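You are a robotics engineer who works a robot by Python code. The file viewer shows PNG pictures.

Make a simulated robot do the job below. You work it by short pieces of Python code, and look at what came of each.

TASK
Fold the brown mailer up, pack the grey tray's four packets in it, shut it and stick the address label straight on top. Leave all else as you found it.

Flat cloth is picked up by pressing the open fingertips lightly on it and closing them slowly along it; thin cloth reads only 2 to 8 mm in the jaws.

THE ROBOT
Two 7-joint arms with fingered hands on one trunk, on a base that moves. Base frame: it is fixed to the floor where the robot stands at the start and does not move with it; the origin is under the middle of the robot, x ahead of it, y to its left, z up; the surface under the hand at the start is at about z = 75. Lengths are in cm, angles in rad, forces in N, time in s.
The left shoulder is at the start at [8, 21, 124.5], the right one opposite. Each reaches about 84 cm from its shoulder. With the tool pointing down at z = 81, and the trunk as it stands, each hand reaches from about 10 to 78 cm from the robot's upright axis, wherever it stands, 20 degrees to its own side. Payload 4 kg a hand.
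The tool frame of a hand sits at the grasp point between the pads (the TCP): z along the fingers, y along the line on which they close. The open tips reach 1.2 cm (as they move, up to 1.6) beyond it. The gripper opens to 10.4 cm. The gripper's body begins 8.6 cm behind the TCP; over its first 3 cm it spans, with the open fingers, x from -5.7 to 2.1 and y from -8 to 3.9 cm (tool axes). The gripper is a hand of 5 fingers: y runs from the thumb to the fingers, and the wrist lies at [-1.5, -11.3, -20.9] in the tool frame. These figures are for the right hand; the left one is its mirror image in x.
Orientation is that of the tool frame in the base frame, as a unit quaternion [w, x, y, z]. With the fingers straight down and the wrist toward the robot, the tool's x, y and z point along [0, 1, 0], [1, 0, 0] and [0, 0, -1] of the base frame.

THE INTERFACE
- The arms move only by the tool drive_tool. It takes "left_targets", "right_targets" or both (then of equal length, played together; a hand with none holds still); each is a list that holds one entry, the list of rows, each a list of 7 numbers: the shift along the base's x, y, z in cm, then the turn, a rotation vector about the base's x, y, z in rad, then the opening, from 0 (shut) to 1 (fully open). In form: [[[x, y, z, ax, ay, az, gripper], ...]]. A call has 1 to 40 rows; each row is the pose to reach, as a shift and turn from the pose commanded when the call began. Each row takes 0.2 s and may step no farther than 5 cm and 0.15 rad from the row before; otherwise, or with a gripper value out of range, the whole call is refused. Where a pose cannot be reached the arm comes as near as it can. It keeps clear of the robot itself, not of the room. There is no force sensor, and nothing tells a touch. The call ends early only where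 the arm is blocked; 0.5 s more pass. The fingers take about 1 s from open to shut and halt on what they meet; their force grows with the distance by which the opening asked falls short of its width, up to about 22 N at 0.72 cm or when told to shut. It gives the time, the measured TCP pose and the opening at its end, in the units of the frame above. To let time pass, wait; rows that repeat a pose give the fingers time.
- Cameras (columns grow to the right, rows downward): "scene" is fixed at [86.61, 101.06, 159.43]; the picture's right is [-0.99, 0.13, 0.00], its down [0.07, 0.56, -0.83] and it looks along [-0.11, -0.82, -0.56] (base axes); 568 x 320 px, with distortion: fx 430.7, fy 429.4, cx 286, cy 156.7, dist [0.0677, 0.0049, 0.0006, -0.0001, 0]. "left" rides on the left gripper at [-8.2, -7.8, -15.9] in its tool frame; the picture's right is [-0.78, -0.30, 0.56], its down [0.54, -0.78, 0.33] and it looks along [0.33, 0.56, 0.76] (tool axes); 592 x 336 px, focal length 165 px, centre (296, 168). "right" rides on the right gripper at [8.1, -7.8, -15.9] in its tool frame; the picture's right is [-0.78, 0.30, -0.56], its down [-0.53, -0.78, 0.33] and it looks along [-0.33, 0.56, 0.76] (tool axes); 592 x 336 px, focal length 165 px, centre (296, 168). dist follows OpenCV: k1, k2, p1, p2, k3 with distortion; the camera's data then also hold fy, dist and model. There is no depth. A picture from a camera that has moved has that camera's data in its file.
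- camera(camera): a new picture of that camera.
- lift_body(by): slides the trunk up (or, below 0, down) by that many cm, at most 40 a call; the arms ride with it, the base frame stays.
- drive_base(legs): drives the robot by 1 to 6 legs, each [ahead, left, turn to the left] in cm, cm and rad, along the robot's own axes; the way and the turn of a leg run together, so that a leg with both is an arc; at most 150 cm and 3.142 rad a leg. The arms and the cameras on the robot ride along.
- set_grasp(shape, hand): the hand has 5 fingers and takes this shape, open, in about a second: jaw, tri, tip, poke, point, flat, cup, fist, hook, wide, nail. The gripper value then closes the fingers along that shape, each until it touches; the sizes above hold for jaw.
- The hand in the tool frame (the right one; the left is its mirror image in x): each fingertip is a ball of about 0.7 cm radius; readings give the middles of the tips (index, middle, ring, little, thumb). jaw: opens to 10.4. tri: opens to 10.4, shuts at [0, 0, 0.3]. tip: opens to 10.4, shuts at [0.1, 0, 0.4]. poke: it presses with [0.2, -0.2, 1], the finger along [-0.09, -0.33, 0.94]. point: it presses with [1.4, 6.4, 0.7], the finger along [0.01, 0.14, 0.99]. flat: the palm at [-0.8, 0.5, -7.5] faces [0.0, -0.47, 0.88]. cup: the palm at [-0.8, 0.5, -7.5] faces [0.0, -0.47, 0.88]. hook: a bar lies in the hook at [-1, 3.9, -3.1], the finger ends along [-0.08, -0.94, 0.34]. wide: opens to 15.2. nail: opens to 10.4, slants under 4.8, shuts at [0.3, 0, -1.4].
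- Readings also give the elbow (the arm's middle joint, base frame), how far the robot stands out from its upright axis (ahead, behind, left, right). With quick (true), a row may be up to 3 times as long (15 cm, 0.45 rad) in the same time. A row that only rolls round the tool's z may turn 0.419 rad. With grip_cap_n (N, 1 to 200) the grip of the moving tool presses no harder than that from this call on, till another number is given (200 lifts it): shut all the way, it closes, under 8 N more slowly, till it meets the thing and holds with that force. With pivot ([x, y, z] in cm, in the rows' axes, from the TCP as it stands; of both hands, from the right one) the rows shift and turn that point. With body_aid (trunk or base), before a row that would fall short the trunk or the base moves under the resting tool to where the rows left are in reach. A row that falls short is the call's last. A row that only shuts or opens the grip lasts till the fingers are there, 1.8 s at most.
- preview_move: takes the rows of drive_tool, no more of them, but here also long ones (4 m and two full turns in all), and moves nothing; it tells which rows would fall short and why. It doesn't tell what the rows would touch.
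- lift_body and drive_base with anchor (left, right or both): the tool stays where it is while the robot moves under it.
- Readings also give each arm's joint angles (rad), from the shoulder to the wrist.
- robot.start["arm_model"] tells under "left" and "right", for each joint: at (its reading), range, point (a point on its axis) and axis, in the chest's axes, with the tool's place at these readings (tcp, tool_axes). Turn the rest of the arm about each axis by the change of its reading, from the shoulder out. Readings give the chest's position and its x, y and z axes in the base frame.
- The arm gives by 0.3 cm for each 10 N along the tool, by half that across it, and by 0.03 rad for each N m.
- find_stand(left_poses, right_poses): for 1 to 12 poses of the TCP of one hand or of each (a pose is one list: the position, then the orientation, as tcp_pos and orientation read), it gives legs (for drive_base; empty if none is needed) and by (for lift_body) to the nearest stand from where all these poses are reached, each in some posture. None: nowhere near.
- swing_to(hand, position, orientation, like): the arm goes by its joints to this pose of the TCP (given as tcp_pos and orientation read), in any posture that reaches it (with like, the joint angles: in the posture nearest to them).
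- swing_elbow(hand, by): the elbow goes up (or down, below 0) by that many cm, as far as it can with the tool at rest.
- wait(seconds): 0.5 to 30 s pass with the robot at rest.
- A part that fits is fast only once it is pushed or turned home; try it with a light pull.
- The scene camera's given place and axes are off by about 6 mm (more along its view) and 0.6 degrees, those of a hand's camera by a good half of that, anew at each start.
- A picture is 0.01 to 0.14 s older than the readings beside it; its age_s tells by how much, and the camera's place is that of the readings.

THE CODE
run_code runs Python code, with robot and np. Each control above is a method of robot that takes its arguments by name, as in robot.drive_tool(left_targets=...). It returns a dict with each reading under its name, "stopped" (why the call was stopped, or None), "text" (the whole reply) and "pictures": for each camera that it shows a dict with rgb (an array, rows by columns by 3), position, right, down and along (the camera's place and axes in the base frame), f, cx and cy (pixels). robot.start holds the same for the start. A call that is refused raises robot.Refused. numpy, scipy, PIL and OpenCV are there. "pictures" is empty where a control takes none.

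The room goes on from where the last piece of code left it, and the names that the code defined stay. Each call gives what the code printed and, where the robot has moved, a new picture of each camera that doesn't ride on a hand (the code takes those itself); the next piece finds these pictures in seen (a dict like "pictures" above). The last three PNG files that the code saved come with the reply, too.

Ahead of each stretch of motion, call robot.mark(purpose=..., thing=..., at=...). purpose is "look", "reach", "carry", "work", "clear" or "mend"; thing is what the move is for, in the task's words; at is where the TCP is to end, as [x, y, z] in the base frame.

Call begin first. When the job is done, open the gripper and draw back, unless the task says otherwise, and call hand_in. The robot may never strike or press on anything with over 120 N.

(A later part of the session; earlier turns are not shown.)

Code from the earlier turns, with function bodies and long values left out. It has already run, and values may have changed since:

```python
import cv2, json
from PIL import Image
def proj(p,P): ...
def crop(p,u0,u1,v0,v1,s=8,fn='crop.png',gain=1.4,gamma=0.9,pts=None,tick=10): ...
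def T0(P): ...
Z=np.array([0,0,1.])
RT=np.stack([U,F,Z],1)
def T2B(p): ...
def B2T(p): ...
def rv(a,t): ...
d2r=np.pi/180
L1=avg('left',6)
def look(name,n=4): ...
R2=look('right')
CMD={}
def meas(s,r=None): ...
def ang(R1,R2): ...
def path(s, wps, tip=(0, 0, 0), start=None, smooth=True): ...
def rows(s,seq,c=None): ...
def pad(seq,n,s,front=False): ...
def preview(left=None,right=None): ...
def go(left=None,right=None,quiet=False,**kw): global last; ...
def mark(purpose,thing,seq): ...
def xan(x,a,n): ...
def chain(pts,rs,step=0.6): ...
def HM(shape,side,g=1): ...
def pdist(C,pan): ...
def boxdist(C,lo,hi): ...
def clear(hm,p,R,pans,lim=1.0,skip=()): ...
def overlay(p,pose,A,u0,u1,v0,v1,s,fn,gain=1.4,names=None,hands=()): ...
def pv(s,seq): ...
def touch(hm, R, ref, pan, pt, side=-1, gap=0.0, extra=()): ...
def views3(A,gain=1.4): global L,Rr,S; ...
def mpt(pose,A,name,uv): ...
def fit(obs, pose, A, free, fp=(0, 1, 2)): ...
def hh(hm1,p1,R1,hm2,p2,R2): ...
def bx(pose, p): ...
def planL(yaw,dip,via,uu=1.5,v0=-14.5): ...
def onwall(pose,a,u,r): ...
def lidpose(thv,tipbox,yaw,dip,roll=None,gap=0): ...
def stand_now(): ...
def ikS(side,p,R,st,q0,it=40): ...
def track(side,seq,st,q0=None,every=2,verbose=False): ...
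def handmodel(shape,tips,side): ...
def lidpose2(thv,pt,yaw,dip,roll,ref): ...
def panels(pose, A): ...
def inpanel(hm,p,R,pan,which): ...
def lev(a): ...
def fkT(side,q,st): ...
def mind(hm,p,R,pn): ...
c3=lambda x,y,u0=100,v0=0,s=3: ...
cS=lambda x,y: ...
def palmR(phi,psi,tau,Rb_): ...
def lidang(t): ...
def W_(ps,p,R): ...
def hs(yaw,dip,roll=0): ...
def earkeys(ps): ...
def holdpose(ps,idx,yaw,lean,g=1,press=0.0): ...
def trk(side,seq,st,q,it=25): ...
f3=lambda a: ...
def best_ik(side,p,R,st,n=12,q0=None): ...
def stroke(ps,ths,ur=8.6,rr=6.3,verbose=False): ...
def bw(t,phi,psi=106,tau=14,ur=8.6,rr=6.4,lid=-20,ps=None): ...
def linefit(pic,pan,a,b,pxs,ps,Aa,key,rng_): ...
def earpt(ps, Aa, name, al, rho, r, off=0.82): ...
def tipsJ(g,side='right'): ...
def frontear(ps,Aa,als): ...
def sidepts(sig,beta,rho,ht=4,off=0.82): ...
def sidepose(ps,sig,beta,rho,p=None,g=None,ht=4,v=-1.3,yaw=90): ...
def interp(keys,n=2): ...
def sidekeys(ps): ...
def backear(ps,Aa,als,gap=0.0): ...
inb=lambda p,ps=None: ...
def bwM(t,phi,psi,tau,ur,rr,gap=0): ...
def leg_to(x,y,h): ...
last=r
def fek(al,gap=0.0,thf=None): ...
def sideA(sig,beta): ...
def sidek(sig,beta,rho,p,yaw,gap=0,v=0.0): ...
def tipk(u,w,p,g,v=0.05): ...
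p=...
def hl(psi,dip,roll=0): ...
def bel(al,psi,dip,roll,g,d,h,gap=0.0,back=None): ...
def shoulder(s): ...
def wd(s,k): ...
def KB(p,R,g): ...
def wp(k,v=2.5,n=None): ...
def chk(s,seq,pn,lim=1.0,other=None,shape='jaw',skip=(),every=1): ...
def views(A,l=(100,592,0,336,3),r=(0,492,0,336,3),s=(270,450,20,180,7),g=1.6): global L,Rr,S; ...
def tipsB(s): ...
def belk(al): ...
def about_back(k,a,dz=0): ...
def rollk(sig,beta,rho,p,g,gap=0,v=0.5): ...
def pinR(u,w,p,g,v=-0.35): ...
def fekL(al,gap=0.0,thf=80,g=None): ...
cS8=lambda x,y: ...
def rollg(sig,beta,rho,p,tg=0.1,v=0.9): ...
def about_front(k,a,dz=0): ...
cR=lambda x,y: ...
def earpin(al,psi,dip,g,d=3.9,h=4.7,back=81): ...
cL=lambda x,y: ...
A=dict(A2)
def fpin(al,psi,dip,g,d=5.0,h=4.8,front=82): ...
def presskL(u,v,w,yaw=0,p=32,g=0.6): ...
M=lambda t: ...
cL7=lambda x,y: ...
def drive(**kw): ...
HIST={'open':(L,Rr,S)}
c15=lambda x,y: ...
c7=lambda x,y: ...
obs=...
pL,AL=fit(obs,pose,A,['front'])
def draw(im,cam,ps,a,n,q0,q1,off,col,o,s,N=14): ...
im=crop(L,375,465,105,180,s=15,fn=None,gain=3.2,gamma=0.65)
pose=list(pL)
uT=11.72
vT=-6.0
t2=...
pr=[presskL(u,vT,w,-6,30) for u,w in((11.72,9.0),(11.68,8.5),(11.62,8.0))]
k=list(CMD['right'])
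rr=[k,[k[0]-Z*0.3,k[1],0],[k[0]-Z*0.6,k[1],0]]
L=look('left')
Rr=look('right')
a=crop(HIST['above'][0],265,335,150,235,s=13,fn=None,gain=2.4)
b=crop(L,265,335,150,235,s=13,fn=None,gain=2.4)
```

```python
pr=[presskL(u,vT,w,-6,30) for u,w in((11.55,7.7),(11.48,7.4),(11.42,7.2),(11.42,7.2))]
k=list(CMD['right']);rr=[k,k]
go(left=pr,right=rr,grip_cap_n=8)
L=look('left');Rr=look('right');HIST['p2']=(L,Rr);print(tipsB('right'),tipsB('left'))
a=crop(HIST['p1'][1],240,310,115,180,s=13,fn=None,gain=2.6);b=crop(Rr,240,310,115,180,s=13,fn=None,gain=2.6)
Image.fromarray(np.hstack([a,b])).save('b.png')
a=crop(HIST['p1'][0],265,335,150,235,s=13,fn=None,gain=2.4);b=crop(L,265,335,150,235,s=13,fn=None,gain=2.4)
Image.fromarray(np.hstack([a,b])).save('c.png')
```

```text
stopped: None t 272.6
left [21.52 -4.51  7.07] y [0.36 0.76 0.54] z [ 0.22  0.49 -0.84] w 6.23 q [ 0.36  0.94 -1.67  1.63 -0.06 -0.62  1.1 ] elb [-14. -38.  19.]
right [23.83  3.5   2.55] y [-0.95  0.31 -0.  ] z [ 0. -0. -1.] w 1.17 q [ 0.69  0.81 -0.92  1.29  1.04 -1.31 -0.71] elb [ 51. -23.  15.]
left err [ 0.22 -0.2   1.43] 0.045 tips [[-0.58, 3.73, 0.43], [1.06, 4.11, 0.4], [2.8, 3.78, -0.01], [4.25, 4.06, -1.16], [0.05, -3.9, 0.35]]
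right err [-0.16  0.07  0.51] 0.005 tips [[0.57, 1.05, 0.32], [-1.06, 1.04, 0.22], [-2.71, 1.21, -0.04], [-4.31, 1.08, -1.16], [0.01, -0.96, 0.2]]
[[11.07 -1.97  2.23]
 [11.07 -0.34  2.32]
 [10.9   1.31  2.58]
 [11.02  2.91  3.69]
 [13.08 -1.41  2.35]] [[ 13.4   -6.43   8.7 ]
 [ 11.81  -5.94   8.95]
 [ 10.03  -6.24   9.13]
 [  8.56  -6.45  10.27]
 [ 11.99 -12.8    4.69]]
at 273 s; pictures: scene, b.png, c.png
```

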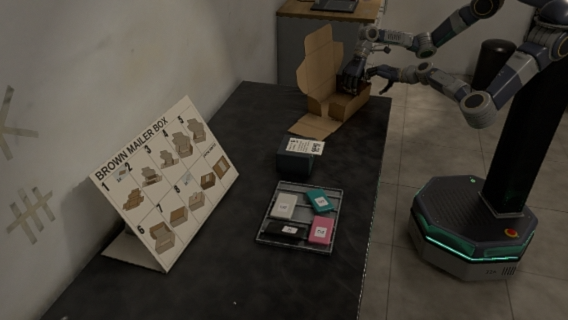

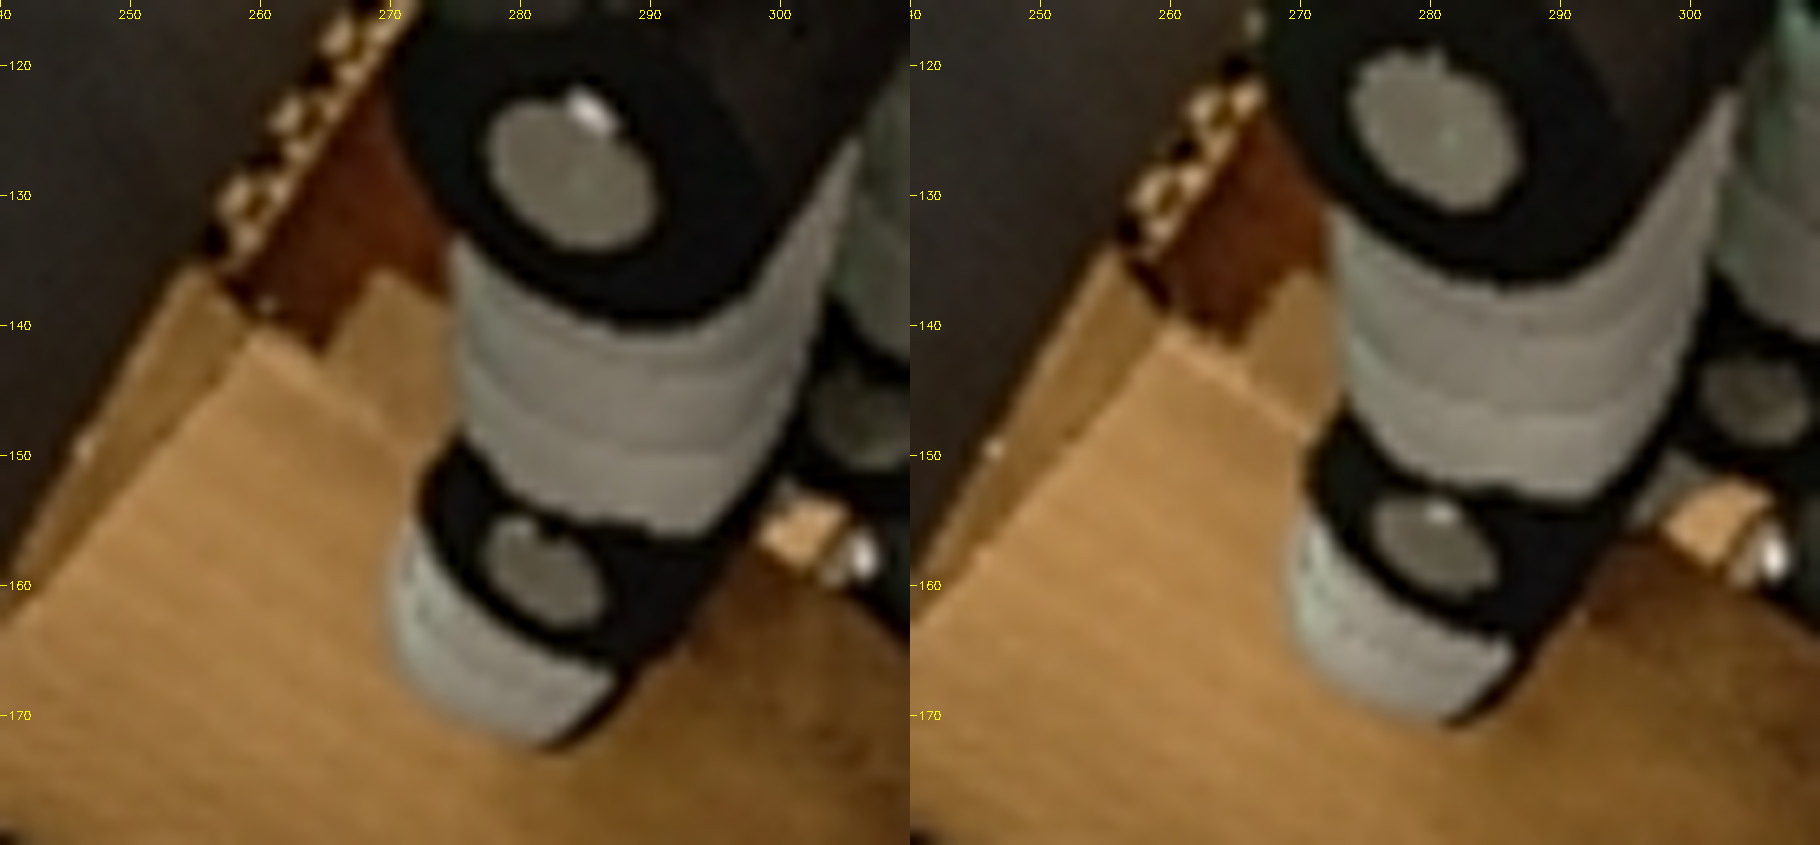

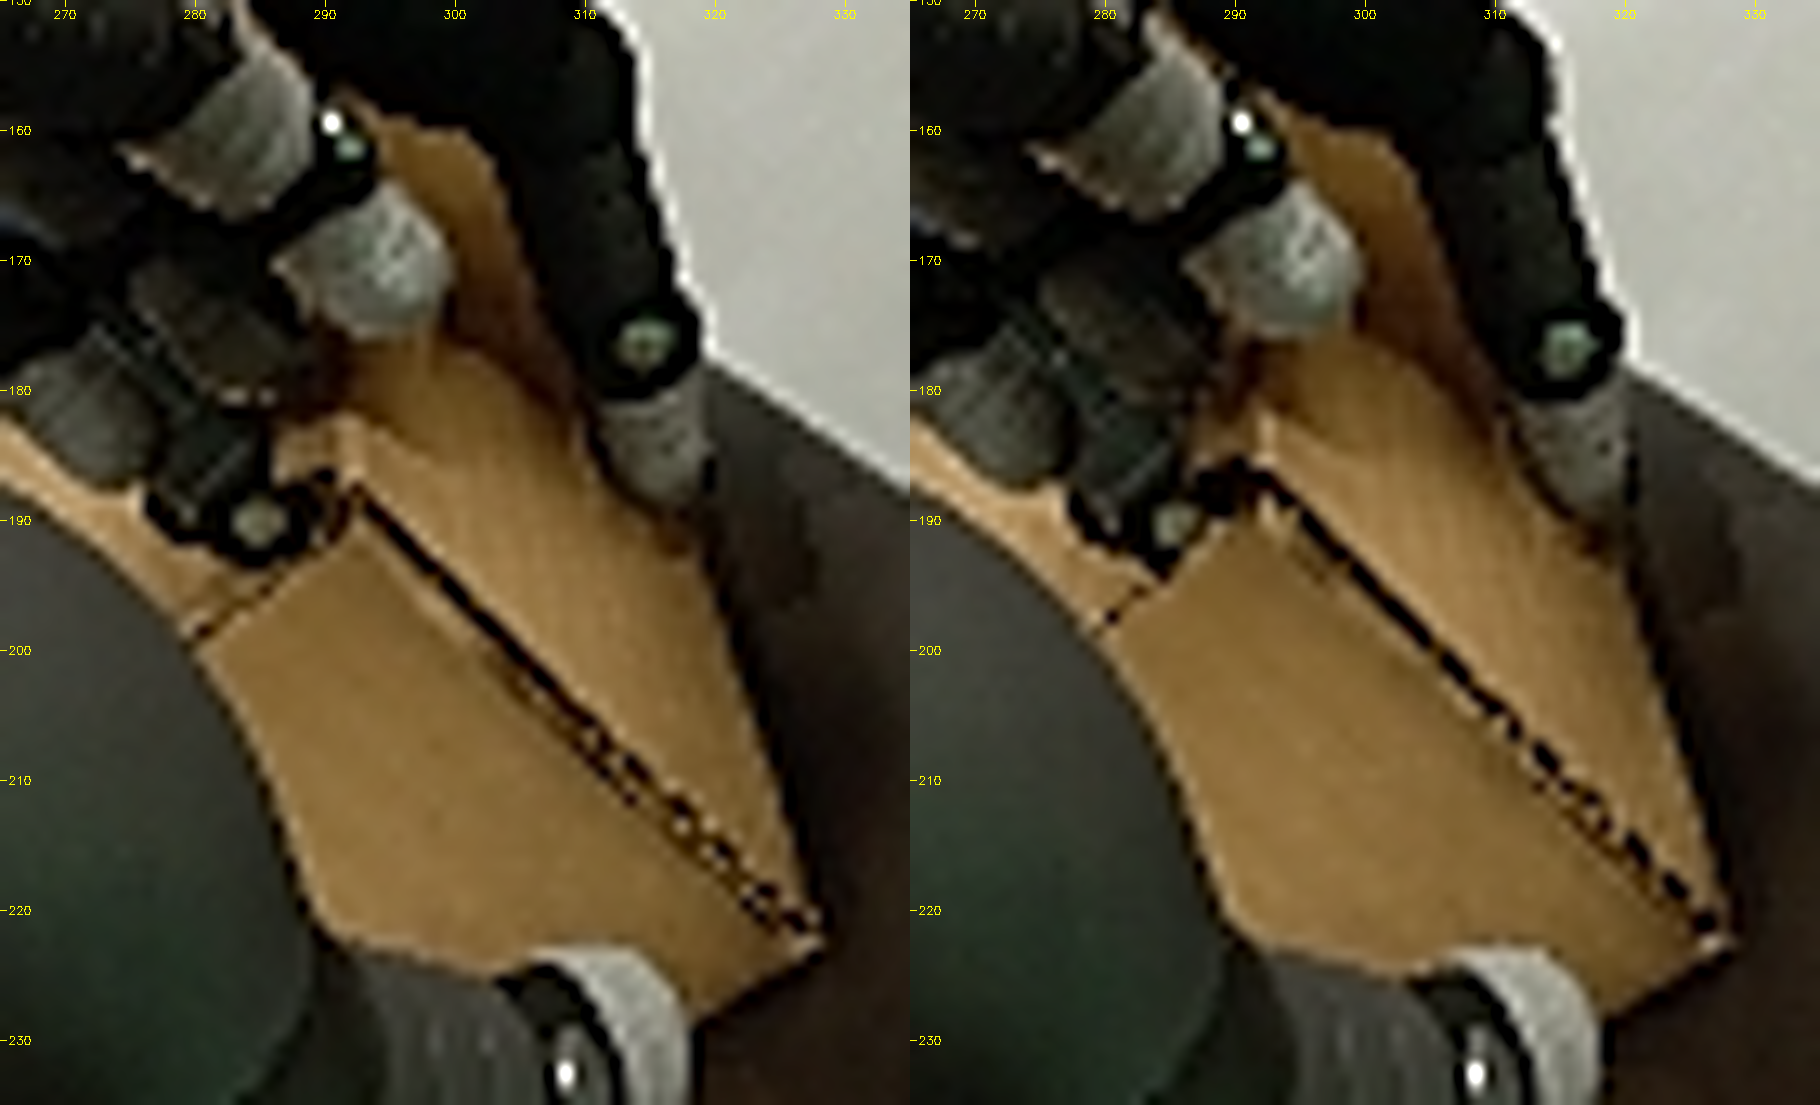

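```python
def rect(cam,ps,u0,u1,v0,v1,z,s=50,gain=1.8,fn=None):
    uu,vv=np.meshgrid(np.arange(u0,u1,1/s),np.arange(v1,v0,-1/s))
    P=np.c_[uu.ravel(),vv.ravel(),np.full(uu.size,z)]@rv(Z,ps[2]*d2r).T+[ps[0],ps[1],0]
    q=proj(cam,T2B(P)).astype(np.float32)
    im=cv2.remap(cam['rgb'].astype(np.float32),q[:,0].reshape(uu.shape)-0.5,q[:,1].reshape(uu.shape)-0.5,cv2.INTER_CUBIC)
    raw=im.copy();im=np.clip(im*gain,0,255).astype(np.uint8).copy()
    for u in range(int(np.ceil(u0)),int(u1)+1):
        x=int((u-u0)*s);cv2.line(im,(x,0),(x,10),(255,255,0),1);cv2.putText(im,str(u),(x-12,24),0,0.45,(255,255,0),1)
    for v in range(int(np.ceil(v0)),int(v1)+1):
        y=int((v1-v)*s);cv2.line(im,(0,y),(10,y),(255,255,0),1);cv2.putText(im,str(v),(12,y+4),0,0.45,(255,255,0),1)
    if fn:Image.fromarray(im).save(fn)
    return raw
_=rect(HIST['closed'][0],pose,-30,-8,-9,9,0.3,60,fn='a.png')
_=rect(HIST['closed'][1],pose,-18,-6,-9,9,0.3,60,gain=2.2,fn='b.png')
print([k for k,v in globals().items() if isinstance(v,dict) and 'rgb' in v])
```

```text
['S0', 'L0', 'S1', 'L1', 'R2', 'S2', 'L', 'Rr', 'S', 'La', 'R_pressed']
at 273 s; pictures: a.png, b.png
```

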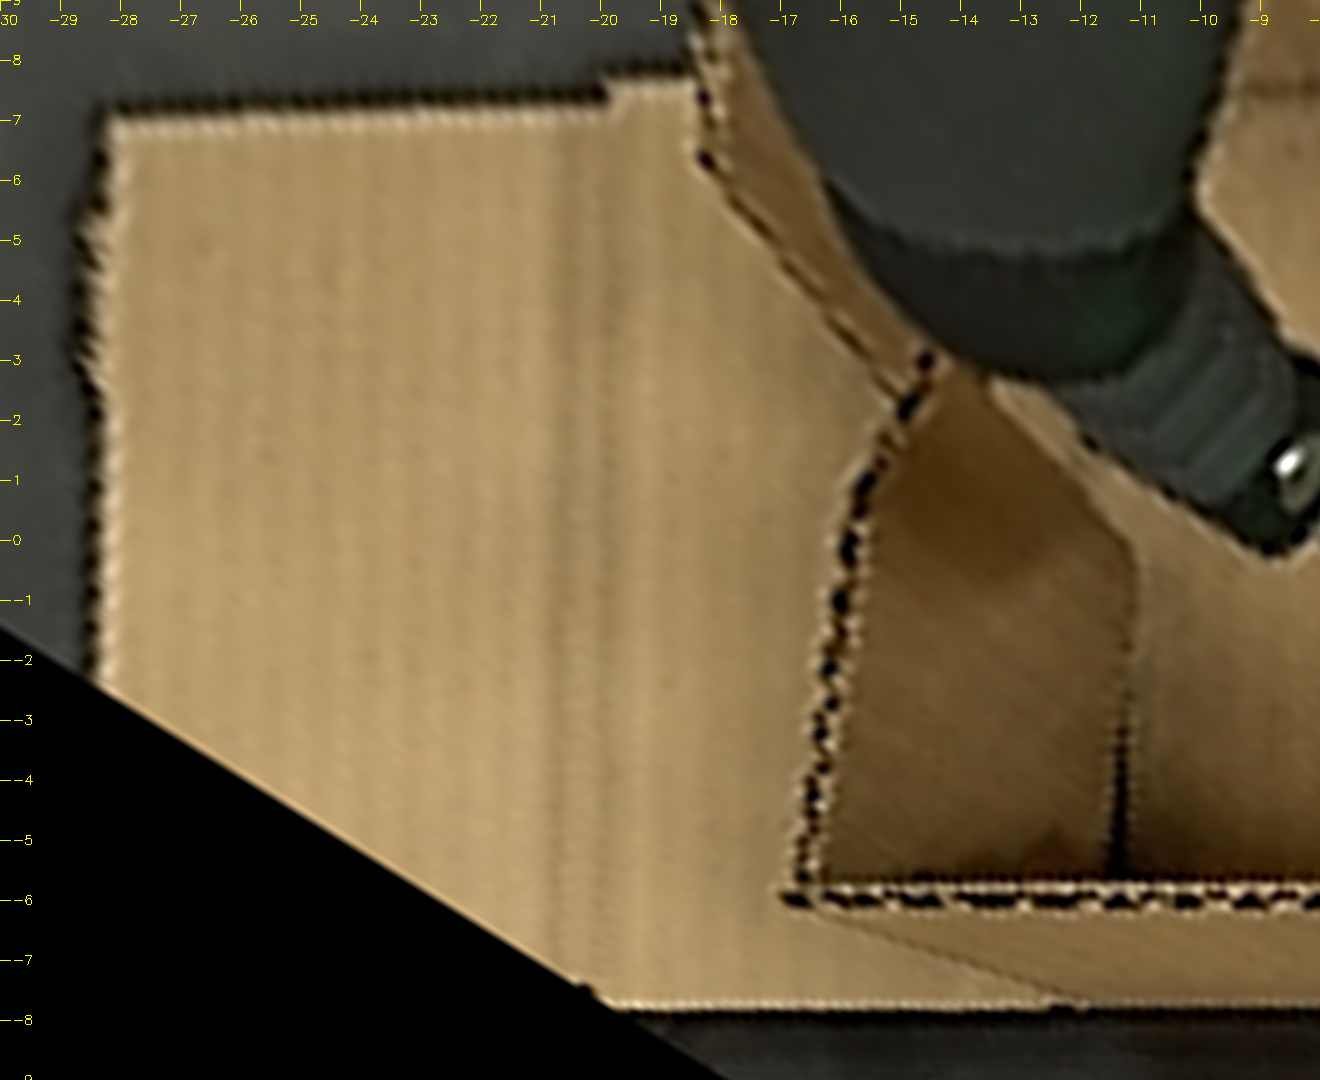

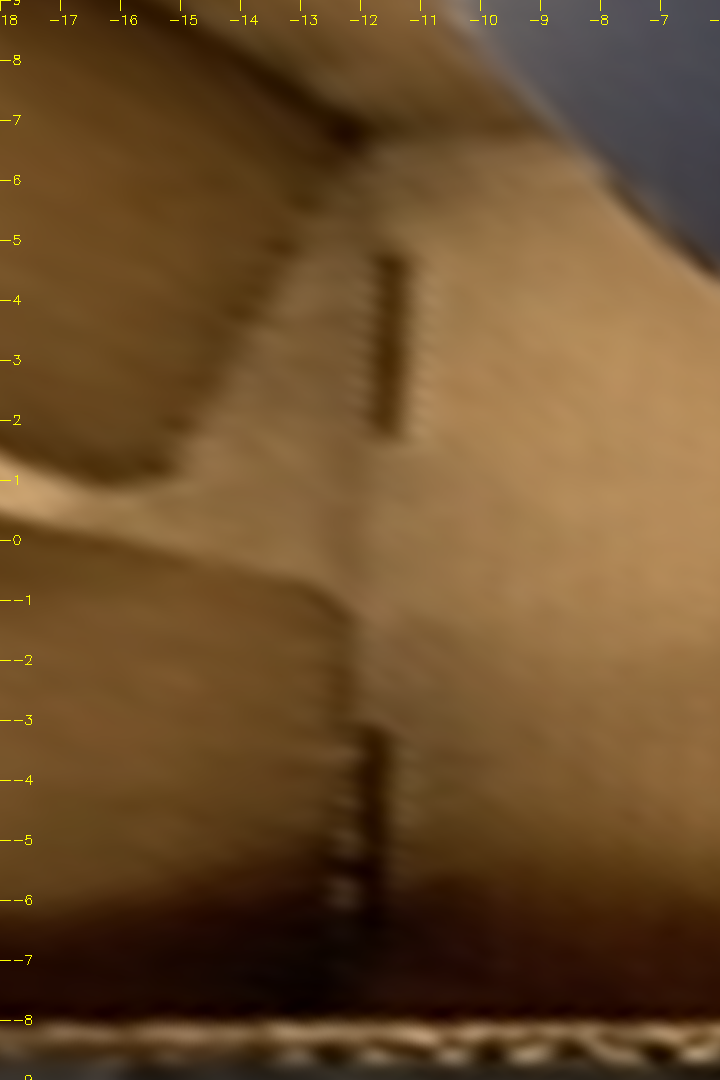

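```python
for n in('L0','L1','R2','La'):
    c=globals()[n];print(n,B2T(c['position']).round(1),(RT.T@np.array(c['along'])).round(2))
ims=[]
for n in('L1','R2'):
    _=rect(globals()[n],[0,0,0,0],-31,31,-10,10,0.3,25,fn=n+'.png')
Image.fromarray(np.vstack([np.array(Image.open(n+'.png')) for n in('L1','R2')])).save('a.png')
raw=rect(HIST['closed'][0],pose,-30,-18,-2,2,0.3,50).mean(2)
import matplotlib;matplotlib.use('Agg')
p=raw.mean(0);u=np.arange(-30,-18,1/50)
print([(round(float(u[i]),2),round(float(p[i]),1)) for i in range(420,540,4)])
```

```text
L0 [-36.   -6.8  41.7] [-0.52  0.38 -0.76]
L1 [18.1 -0.7 31.7] [-0.33  0.56 -0.76]
R2 [ 39.9 -19.4  31.5] [ 0.34  0.55 -0.76]
La [-11.5  -5.1  17.1] [ 0.56  0.36 -0.74]
Traceback (most recent call last):
  File "code162", line 8, in <module>
    import matplotlib;matplotlib.use('Agg')
    ^^^^^^^^^^^^^^^^^
ModuleNotFoundError: No module named 'matplotlib'
at 273 s; pictures: L1.png, R2.png, a.png
```

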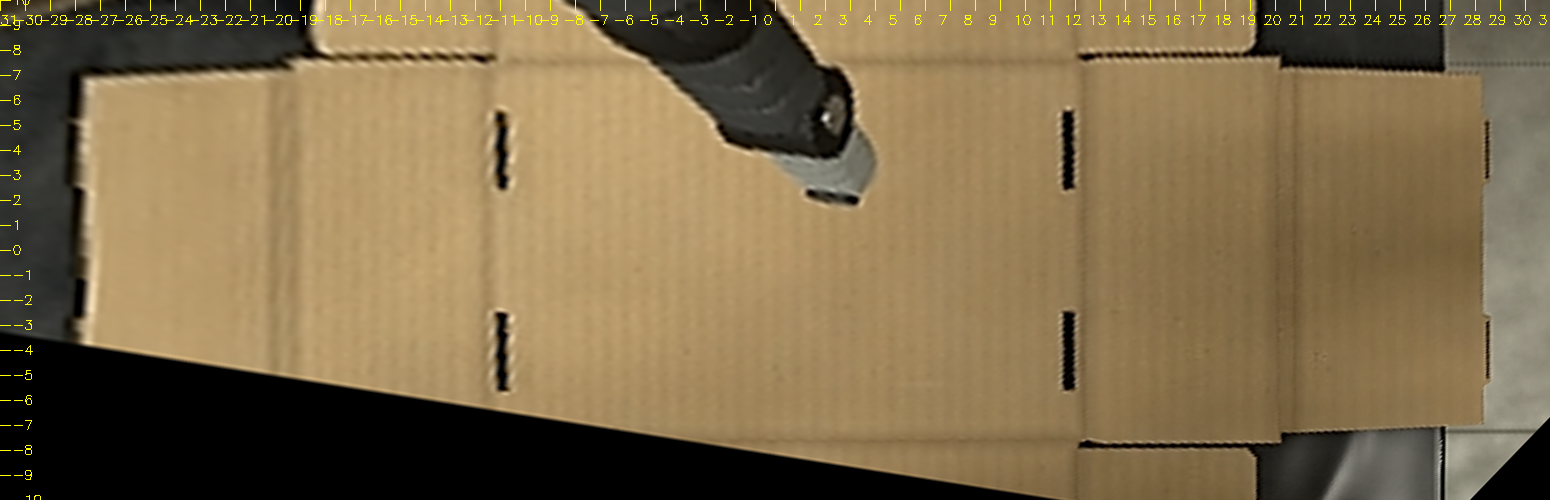

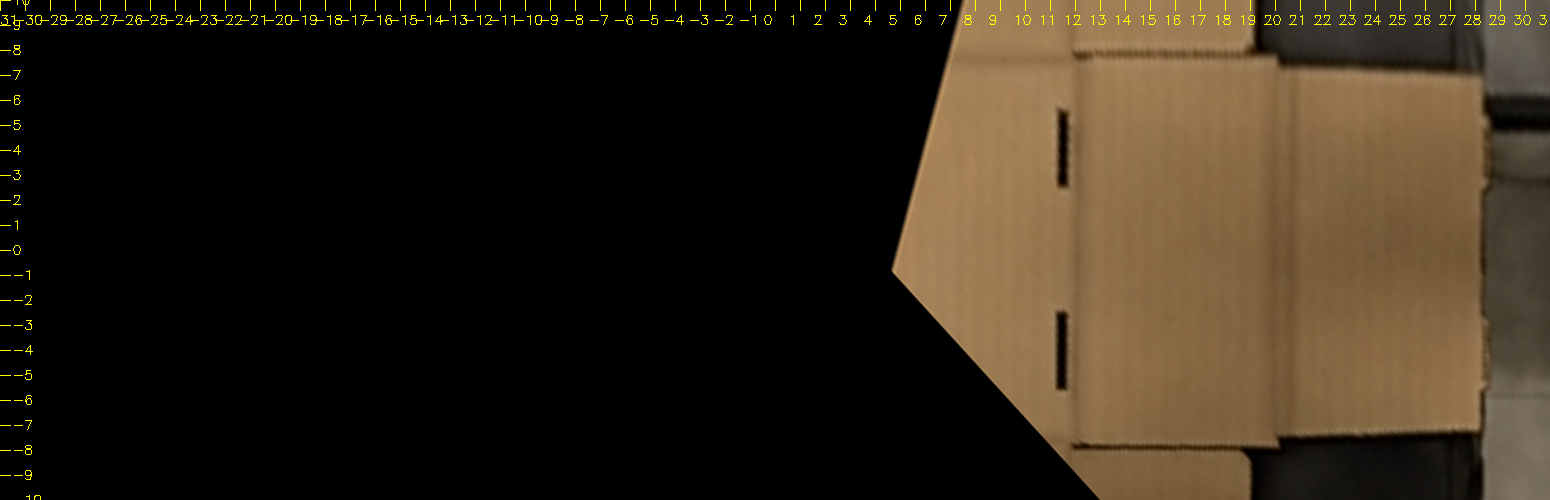

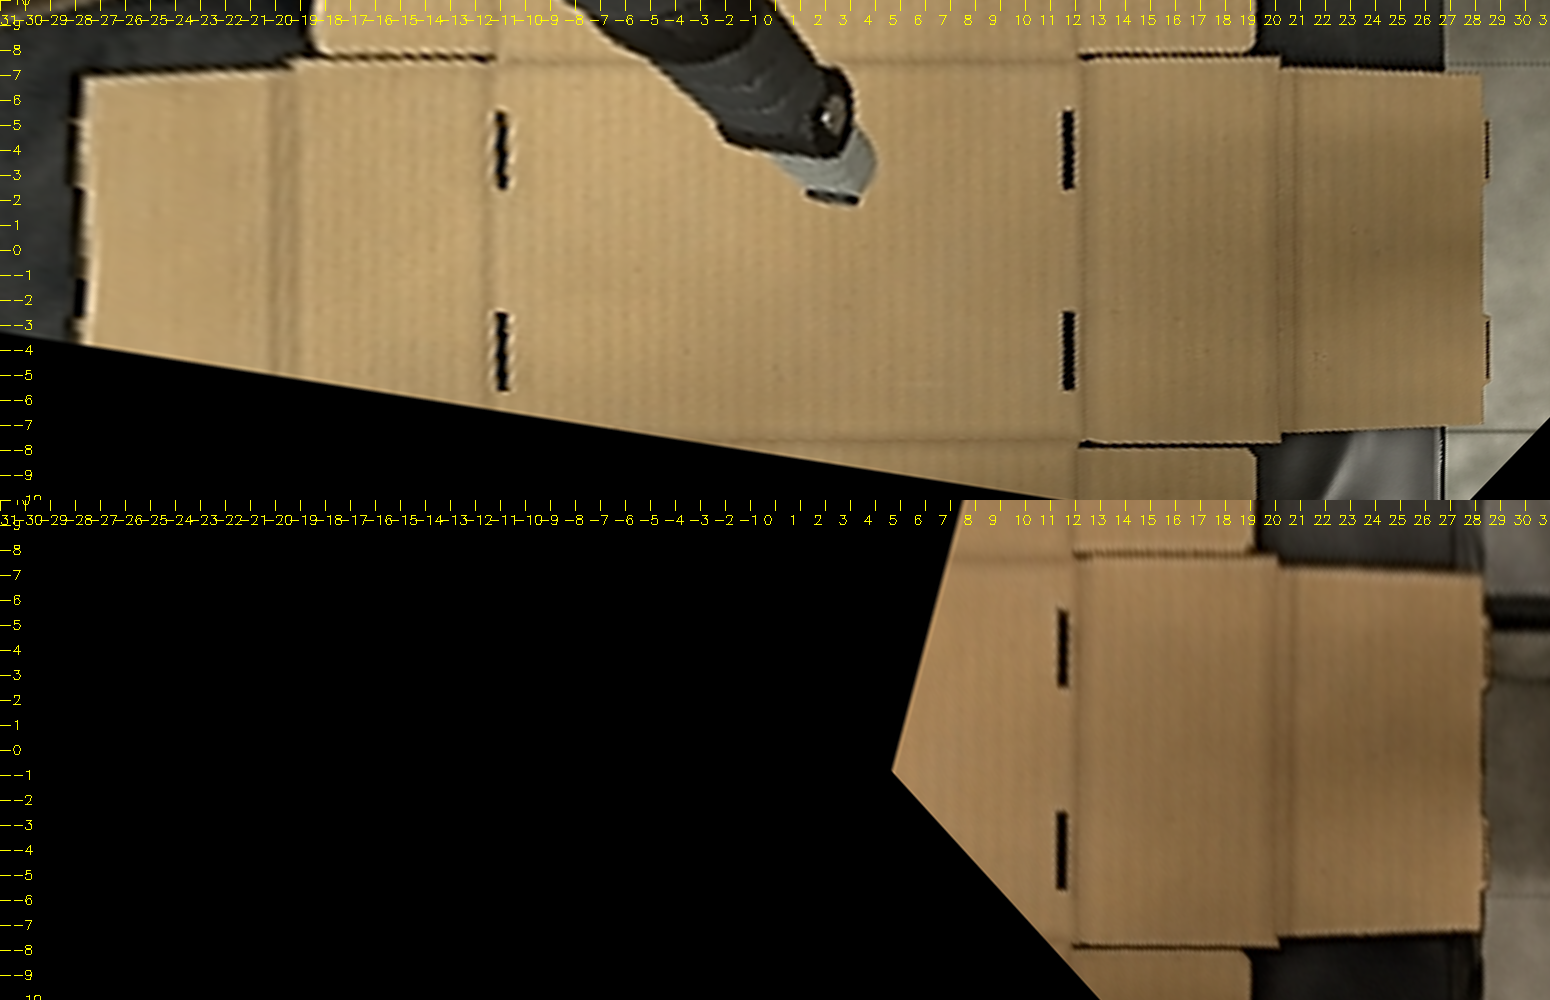

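```python
def prof(cam,ps,u0,u1,v0,v1,z=0.3,s=100):
    raw=rect(cam,ps,u0,u1,v0,v1,z,s).mean(2);return np.arange(u0,u1,1/s)[:raw.shape[1]],raw.mean(0)
def plot(curves,fn,W=1500,H=260):
    im=np.full((H*len(curves),W,3),255,np.uint8)
    for j,(u,p,lab) in enumerate(curves):
        x=((u-u[0])/(u[-1]-u[0])*(W-1)).astype(int);y=(H*j+H-25-(p-p.min())/(p.max()-p.min())*(H-45)).astype(int)
        for t in np.arange(np.ceil(u[0]*5)/5,u[-1],0.2):
            xx=int((t-u[0])/(u[-1]-u[0])*(W-1));cv2.line(im,(xx,H*j),(xx,H*j+H-20),(220,220,220),1);cv2.putText(im,'%.1f'%t,(xx-14,H*j+H-6),0,0.4,(0,0,0),1)
        cv2.polylines(im,[np.c_[x,y].astype(np.int32)],False,(200,0,0),2);cv2.putText(im,lab,(5,H*j+15),0,0.5,(0,0,200),1)
    Image.fromarray(im).save(fn)
z0=[0,0,0,0]
plot([(*prof(L1,z0,10.6,13.2,3,5),'L1 slot'),(*prof(L1,z0,10.6,13.2,-2,2),'L1 crease'),(*prof(L1,z0,19.2,21.8,-6,6),'L1 strip'),(*prof(L1,z0,27.2,29.8,3.2,4.8),'L1 tab'),(*prof(L1,z0,27.2,29.8,-2,2),'L1 edge')],'a.png')
plot([(*prof(R2,z0,10.6,13.2,-5,-3),'R2 slot'),(*prof(R2,z0,10.6,13.2,-2,2),'R2 crease'),(*prof(R2,z0,19.2,21.8,-6,6),'R2 strip'),(*prof(HIST['closed'][0],pose,-21.6,-19.0,-2,2),'L strip left')],'b.png')
_=rect(L1,z0,10,30,-9,0,0.3,75,fn='c.png')
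```

```text
at 273 s; pictures: a.png, b.png, c.png
```

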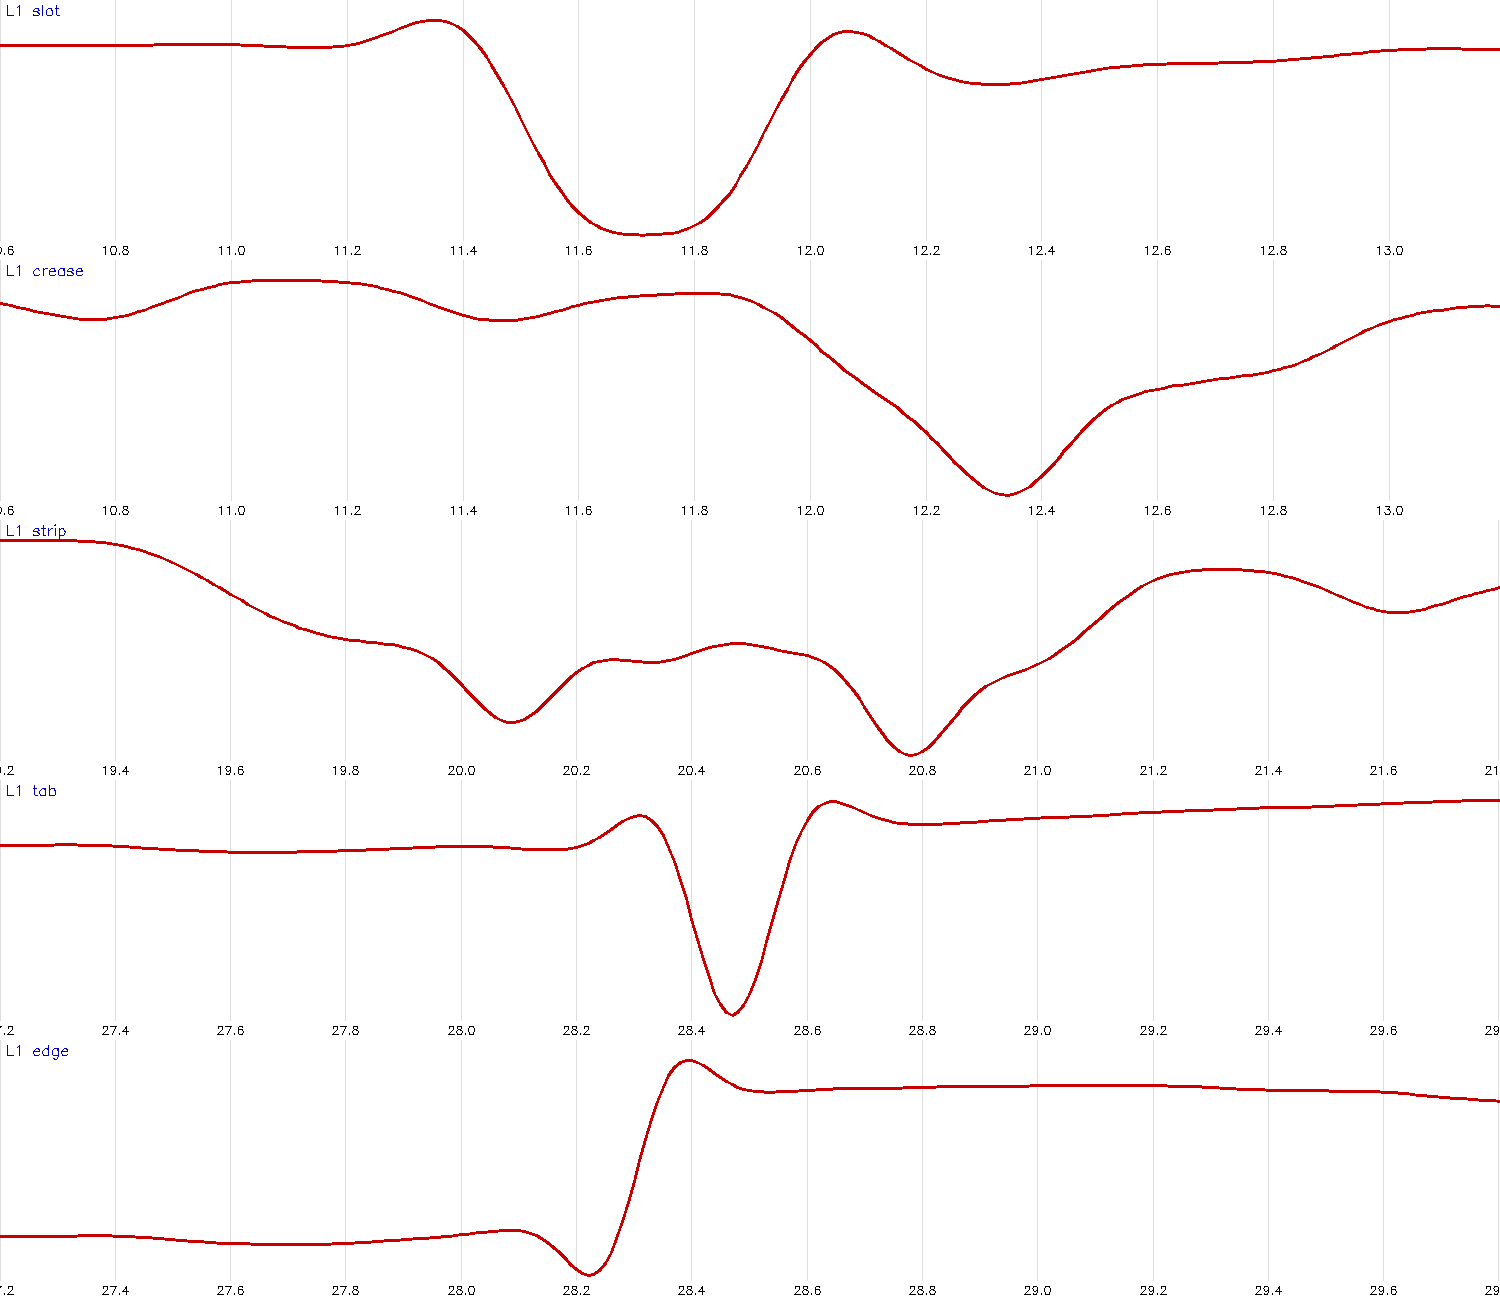

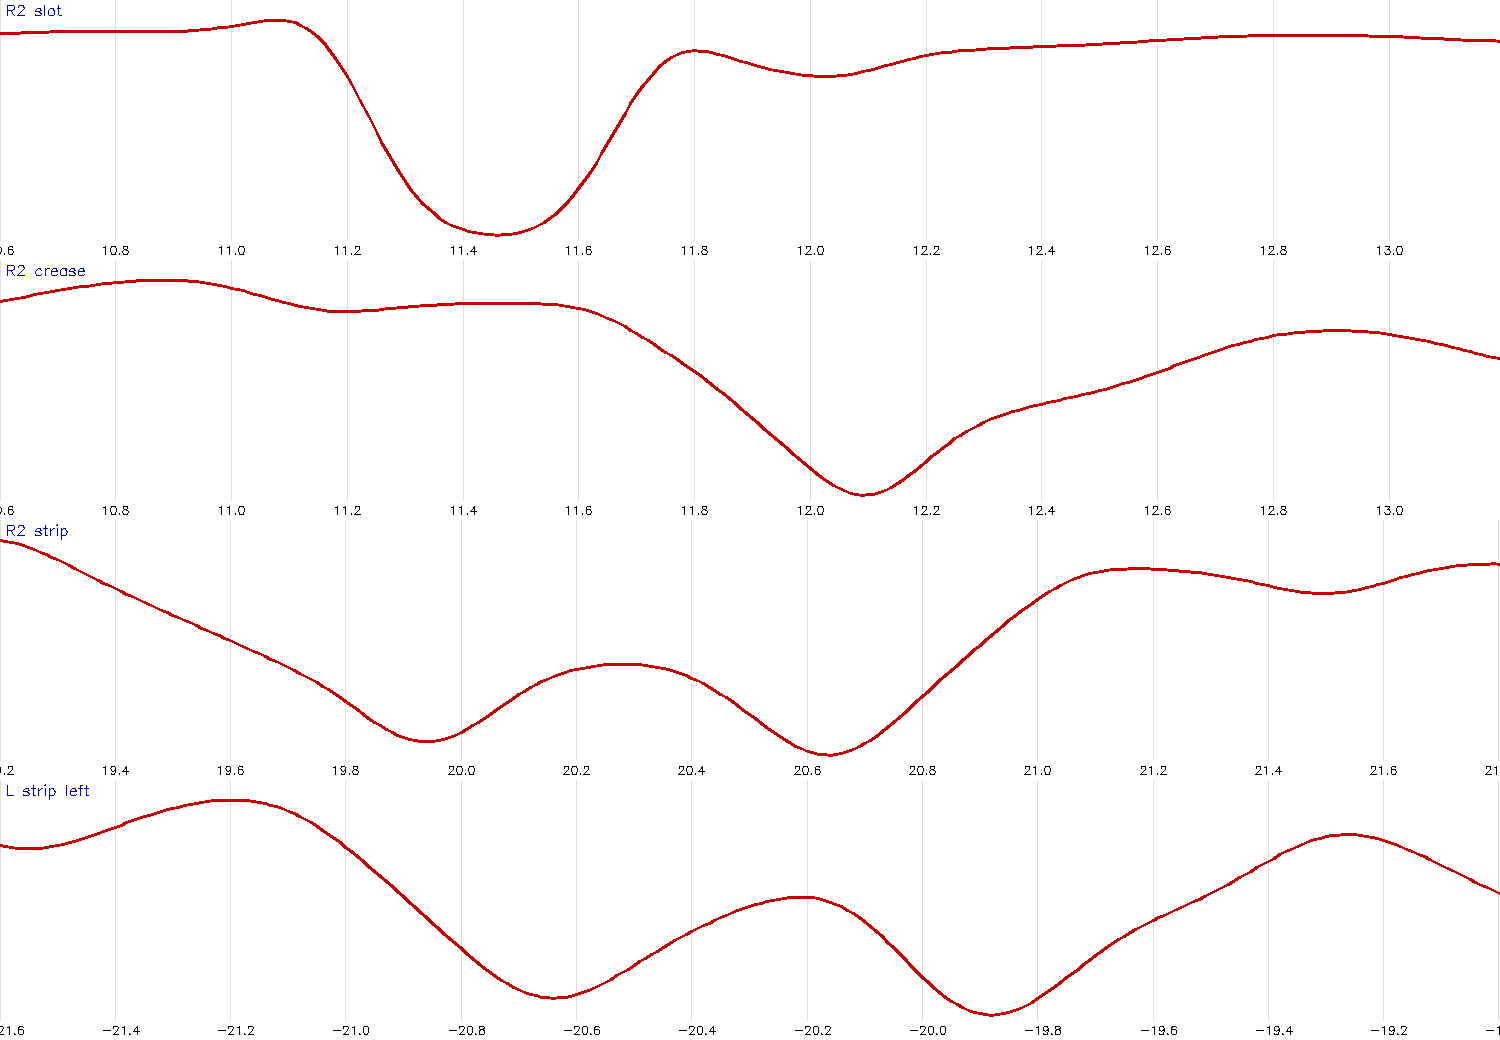

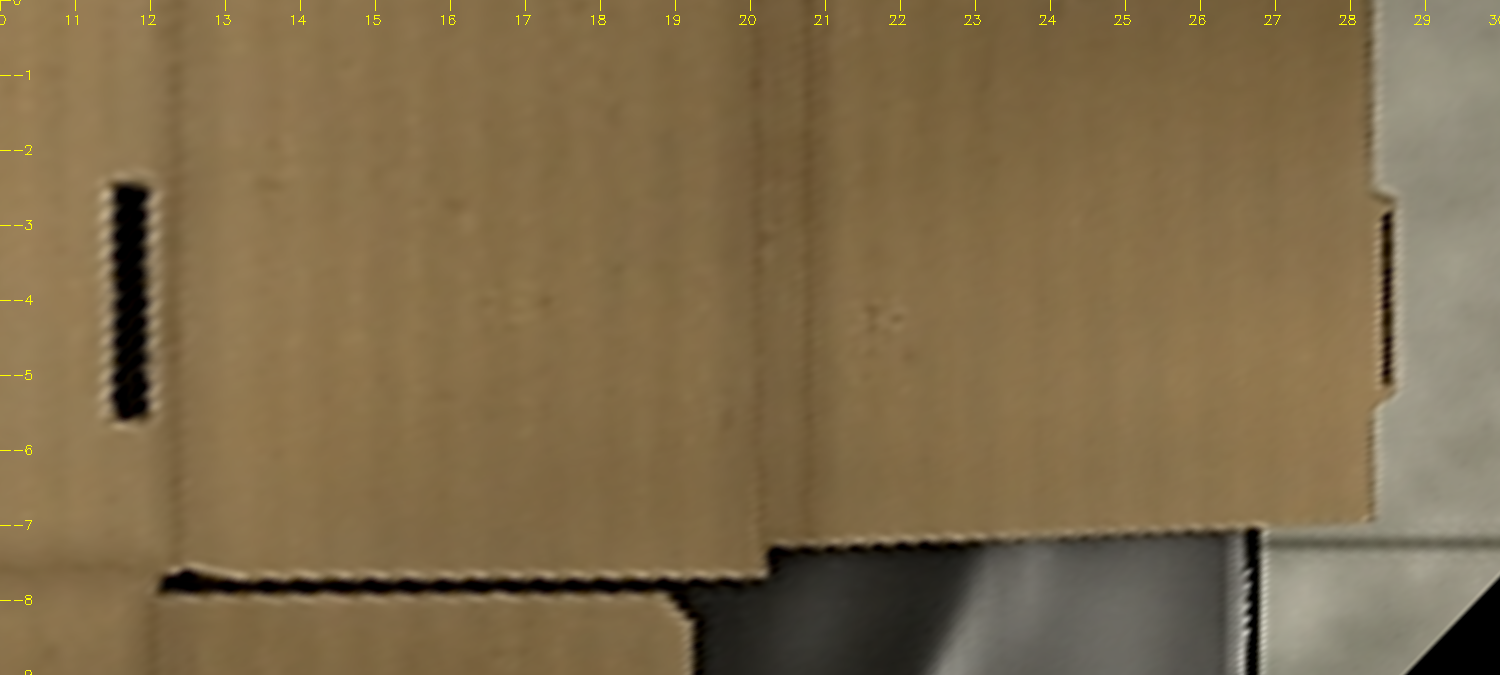

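```python
_=rect(L1,z0,8,22,5,18,0.3,80,fn='a.png');_=rect(R2,z0,8,22,-18,-5,0.3,80,fn='b.png')
def profv(cam,ps,u0,u1,v0,v1,z=0.3,s=100):
    raw=rect(cam,ps,u0,u1,v0,v1,z,s).mean(2);return np.arange(v1,v0,-1/s)[:raw.shape[0]][::-1],raw.mean(1)[::-1]
def edgev(cam,u,v0,v1):
    v,p=profv(cam,z0,u-0.25,u+0.25,v0,v1);g=np.abs(np.gradient(p));return round(float(v[g.argmax()]),2)
def creasev(cam,u0,u1,v0,v1):
    v,p=profv(cam,z0,u0,u1,v0,v1);p=p-np.polyval(np.polyfit(v,p,1),v);return round(float(v[p.argmin()]),2)
for n,c in(('L1',L1),('R2',R2)):
    for sg in(1,-1):
        lo,hi=sorted((sg*14.0,sg*16.2));a,b=sorted((sg*7.0,sg*8.3));e,f=sorted((sg*14.8,sg*16.2))
        try:print(n,sg,'crease',creasev(c,8,11,a,b),'wall top',creasev(c,8.5,10.5,e,f) if sg>0 else edgev(c,10,e,f),'ear',[(u,edgev(c,u,lo,hi)) for u in(12.6,13.5,14.5,15.5,16.2,16.8,17.4)])
        except Exception as ex:print(n,sg,ex)
```

```text
L1 1 crease 7.55 wall top 15.26 ear [(12.6, 15.06), (13.5, 15.04), (14.5, 14.98), (15.5, 14.89), (16.2, 14.83), (16.8, 14.82), (17.4, 14.44)]
L1 -1 crease -7.6 wall top -16.19 ear [(12.6, -16.19), (13.5, -16.19), (14.5, -16.19), (15.5, -16.19), (16.2, -16.19), (16.8, -16.19), (17.4, -16.19)]
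R2 1 crease 7.63 wall top 15.39 ear [(12.6, 15.23), (13.5, 15.17), (14.5, 15.08), (15.5, 14.99), (16.2, 14.97), (16.8, 14.84), (17.4, 14.46)]
R2 -1 crease -7.77 wall top -16.19 ear [(12.6, -16.19), (13.5, -16.19), (14.5, -16.19), (15.5, -16.19), (16.2, -16.19), (16.8, -14.35), (17.4, -14.75)]
at 273 s; pictures: a.png, b.png
```

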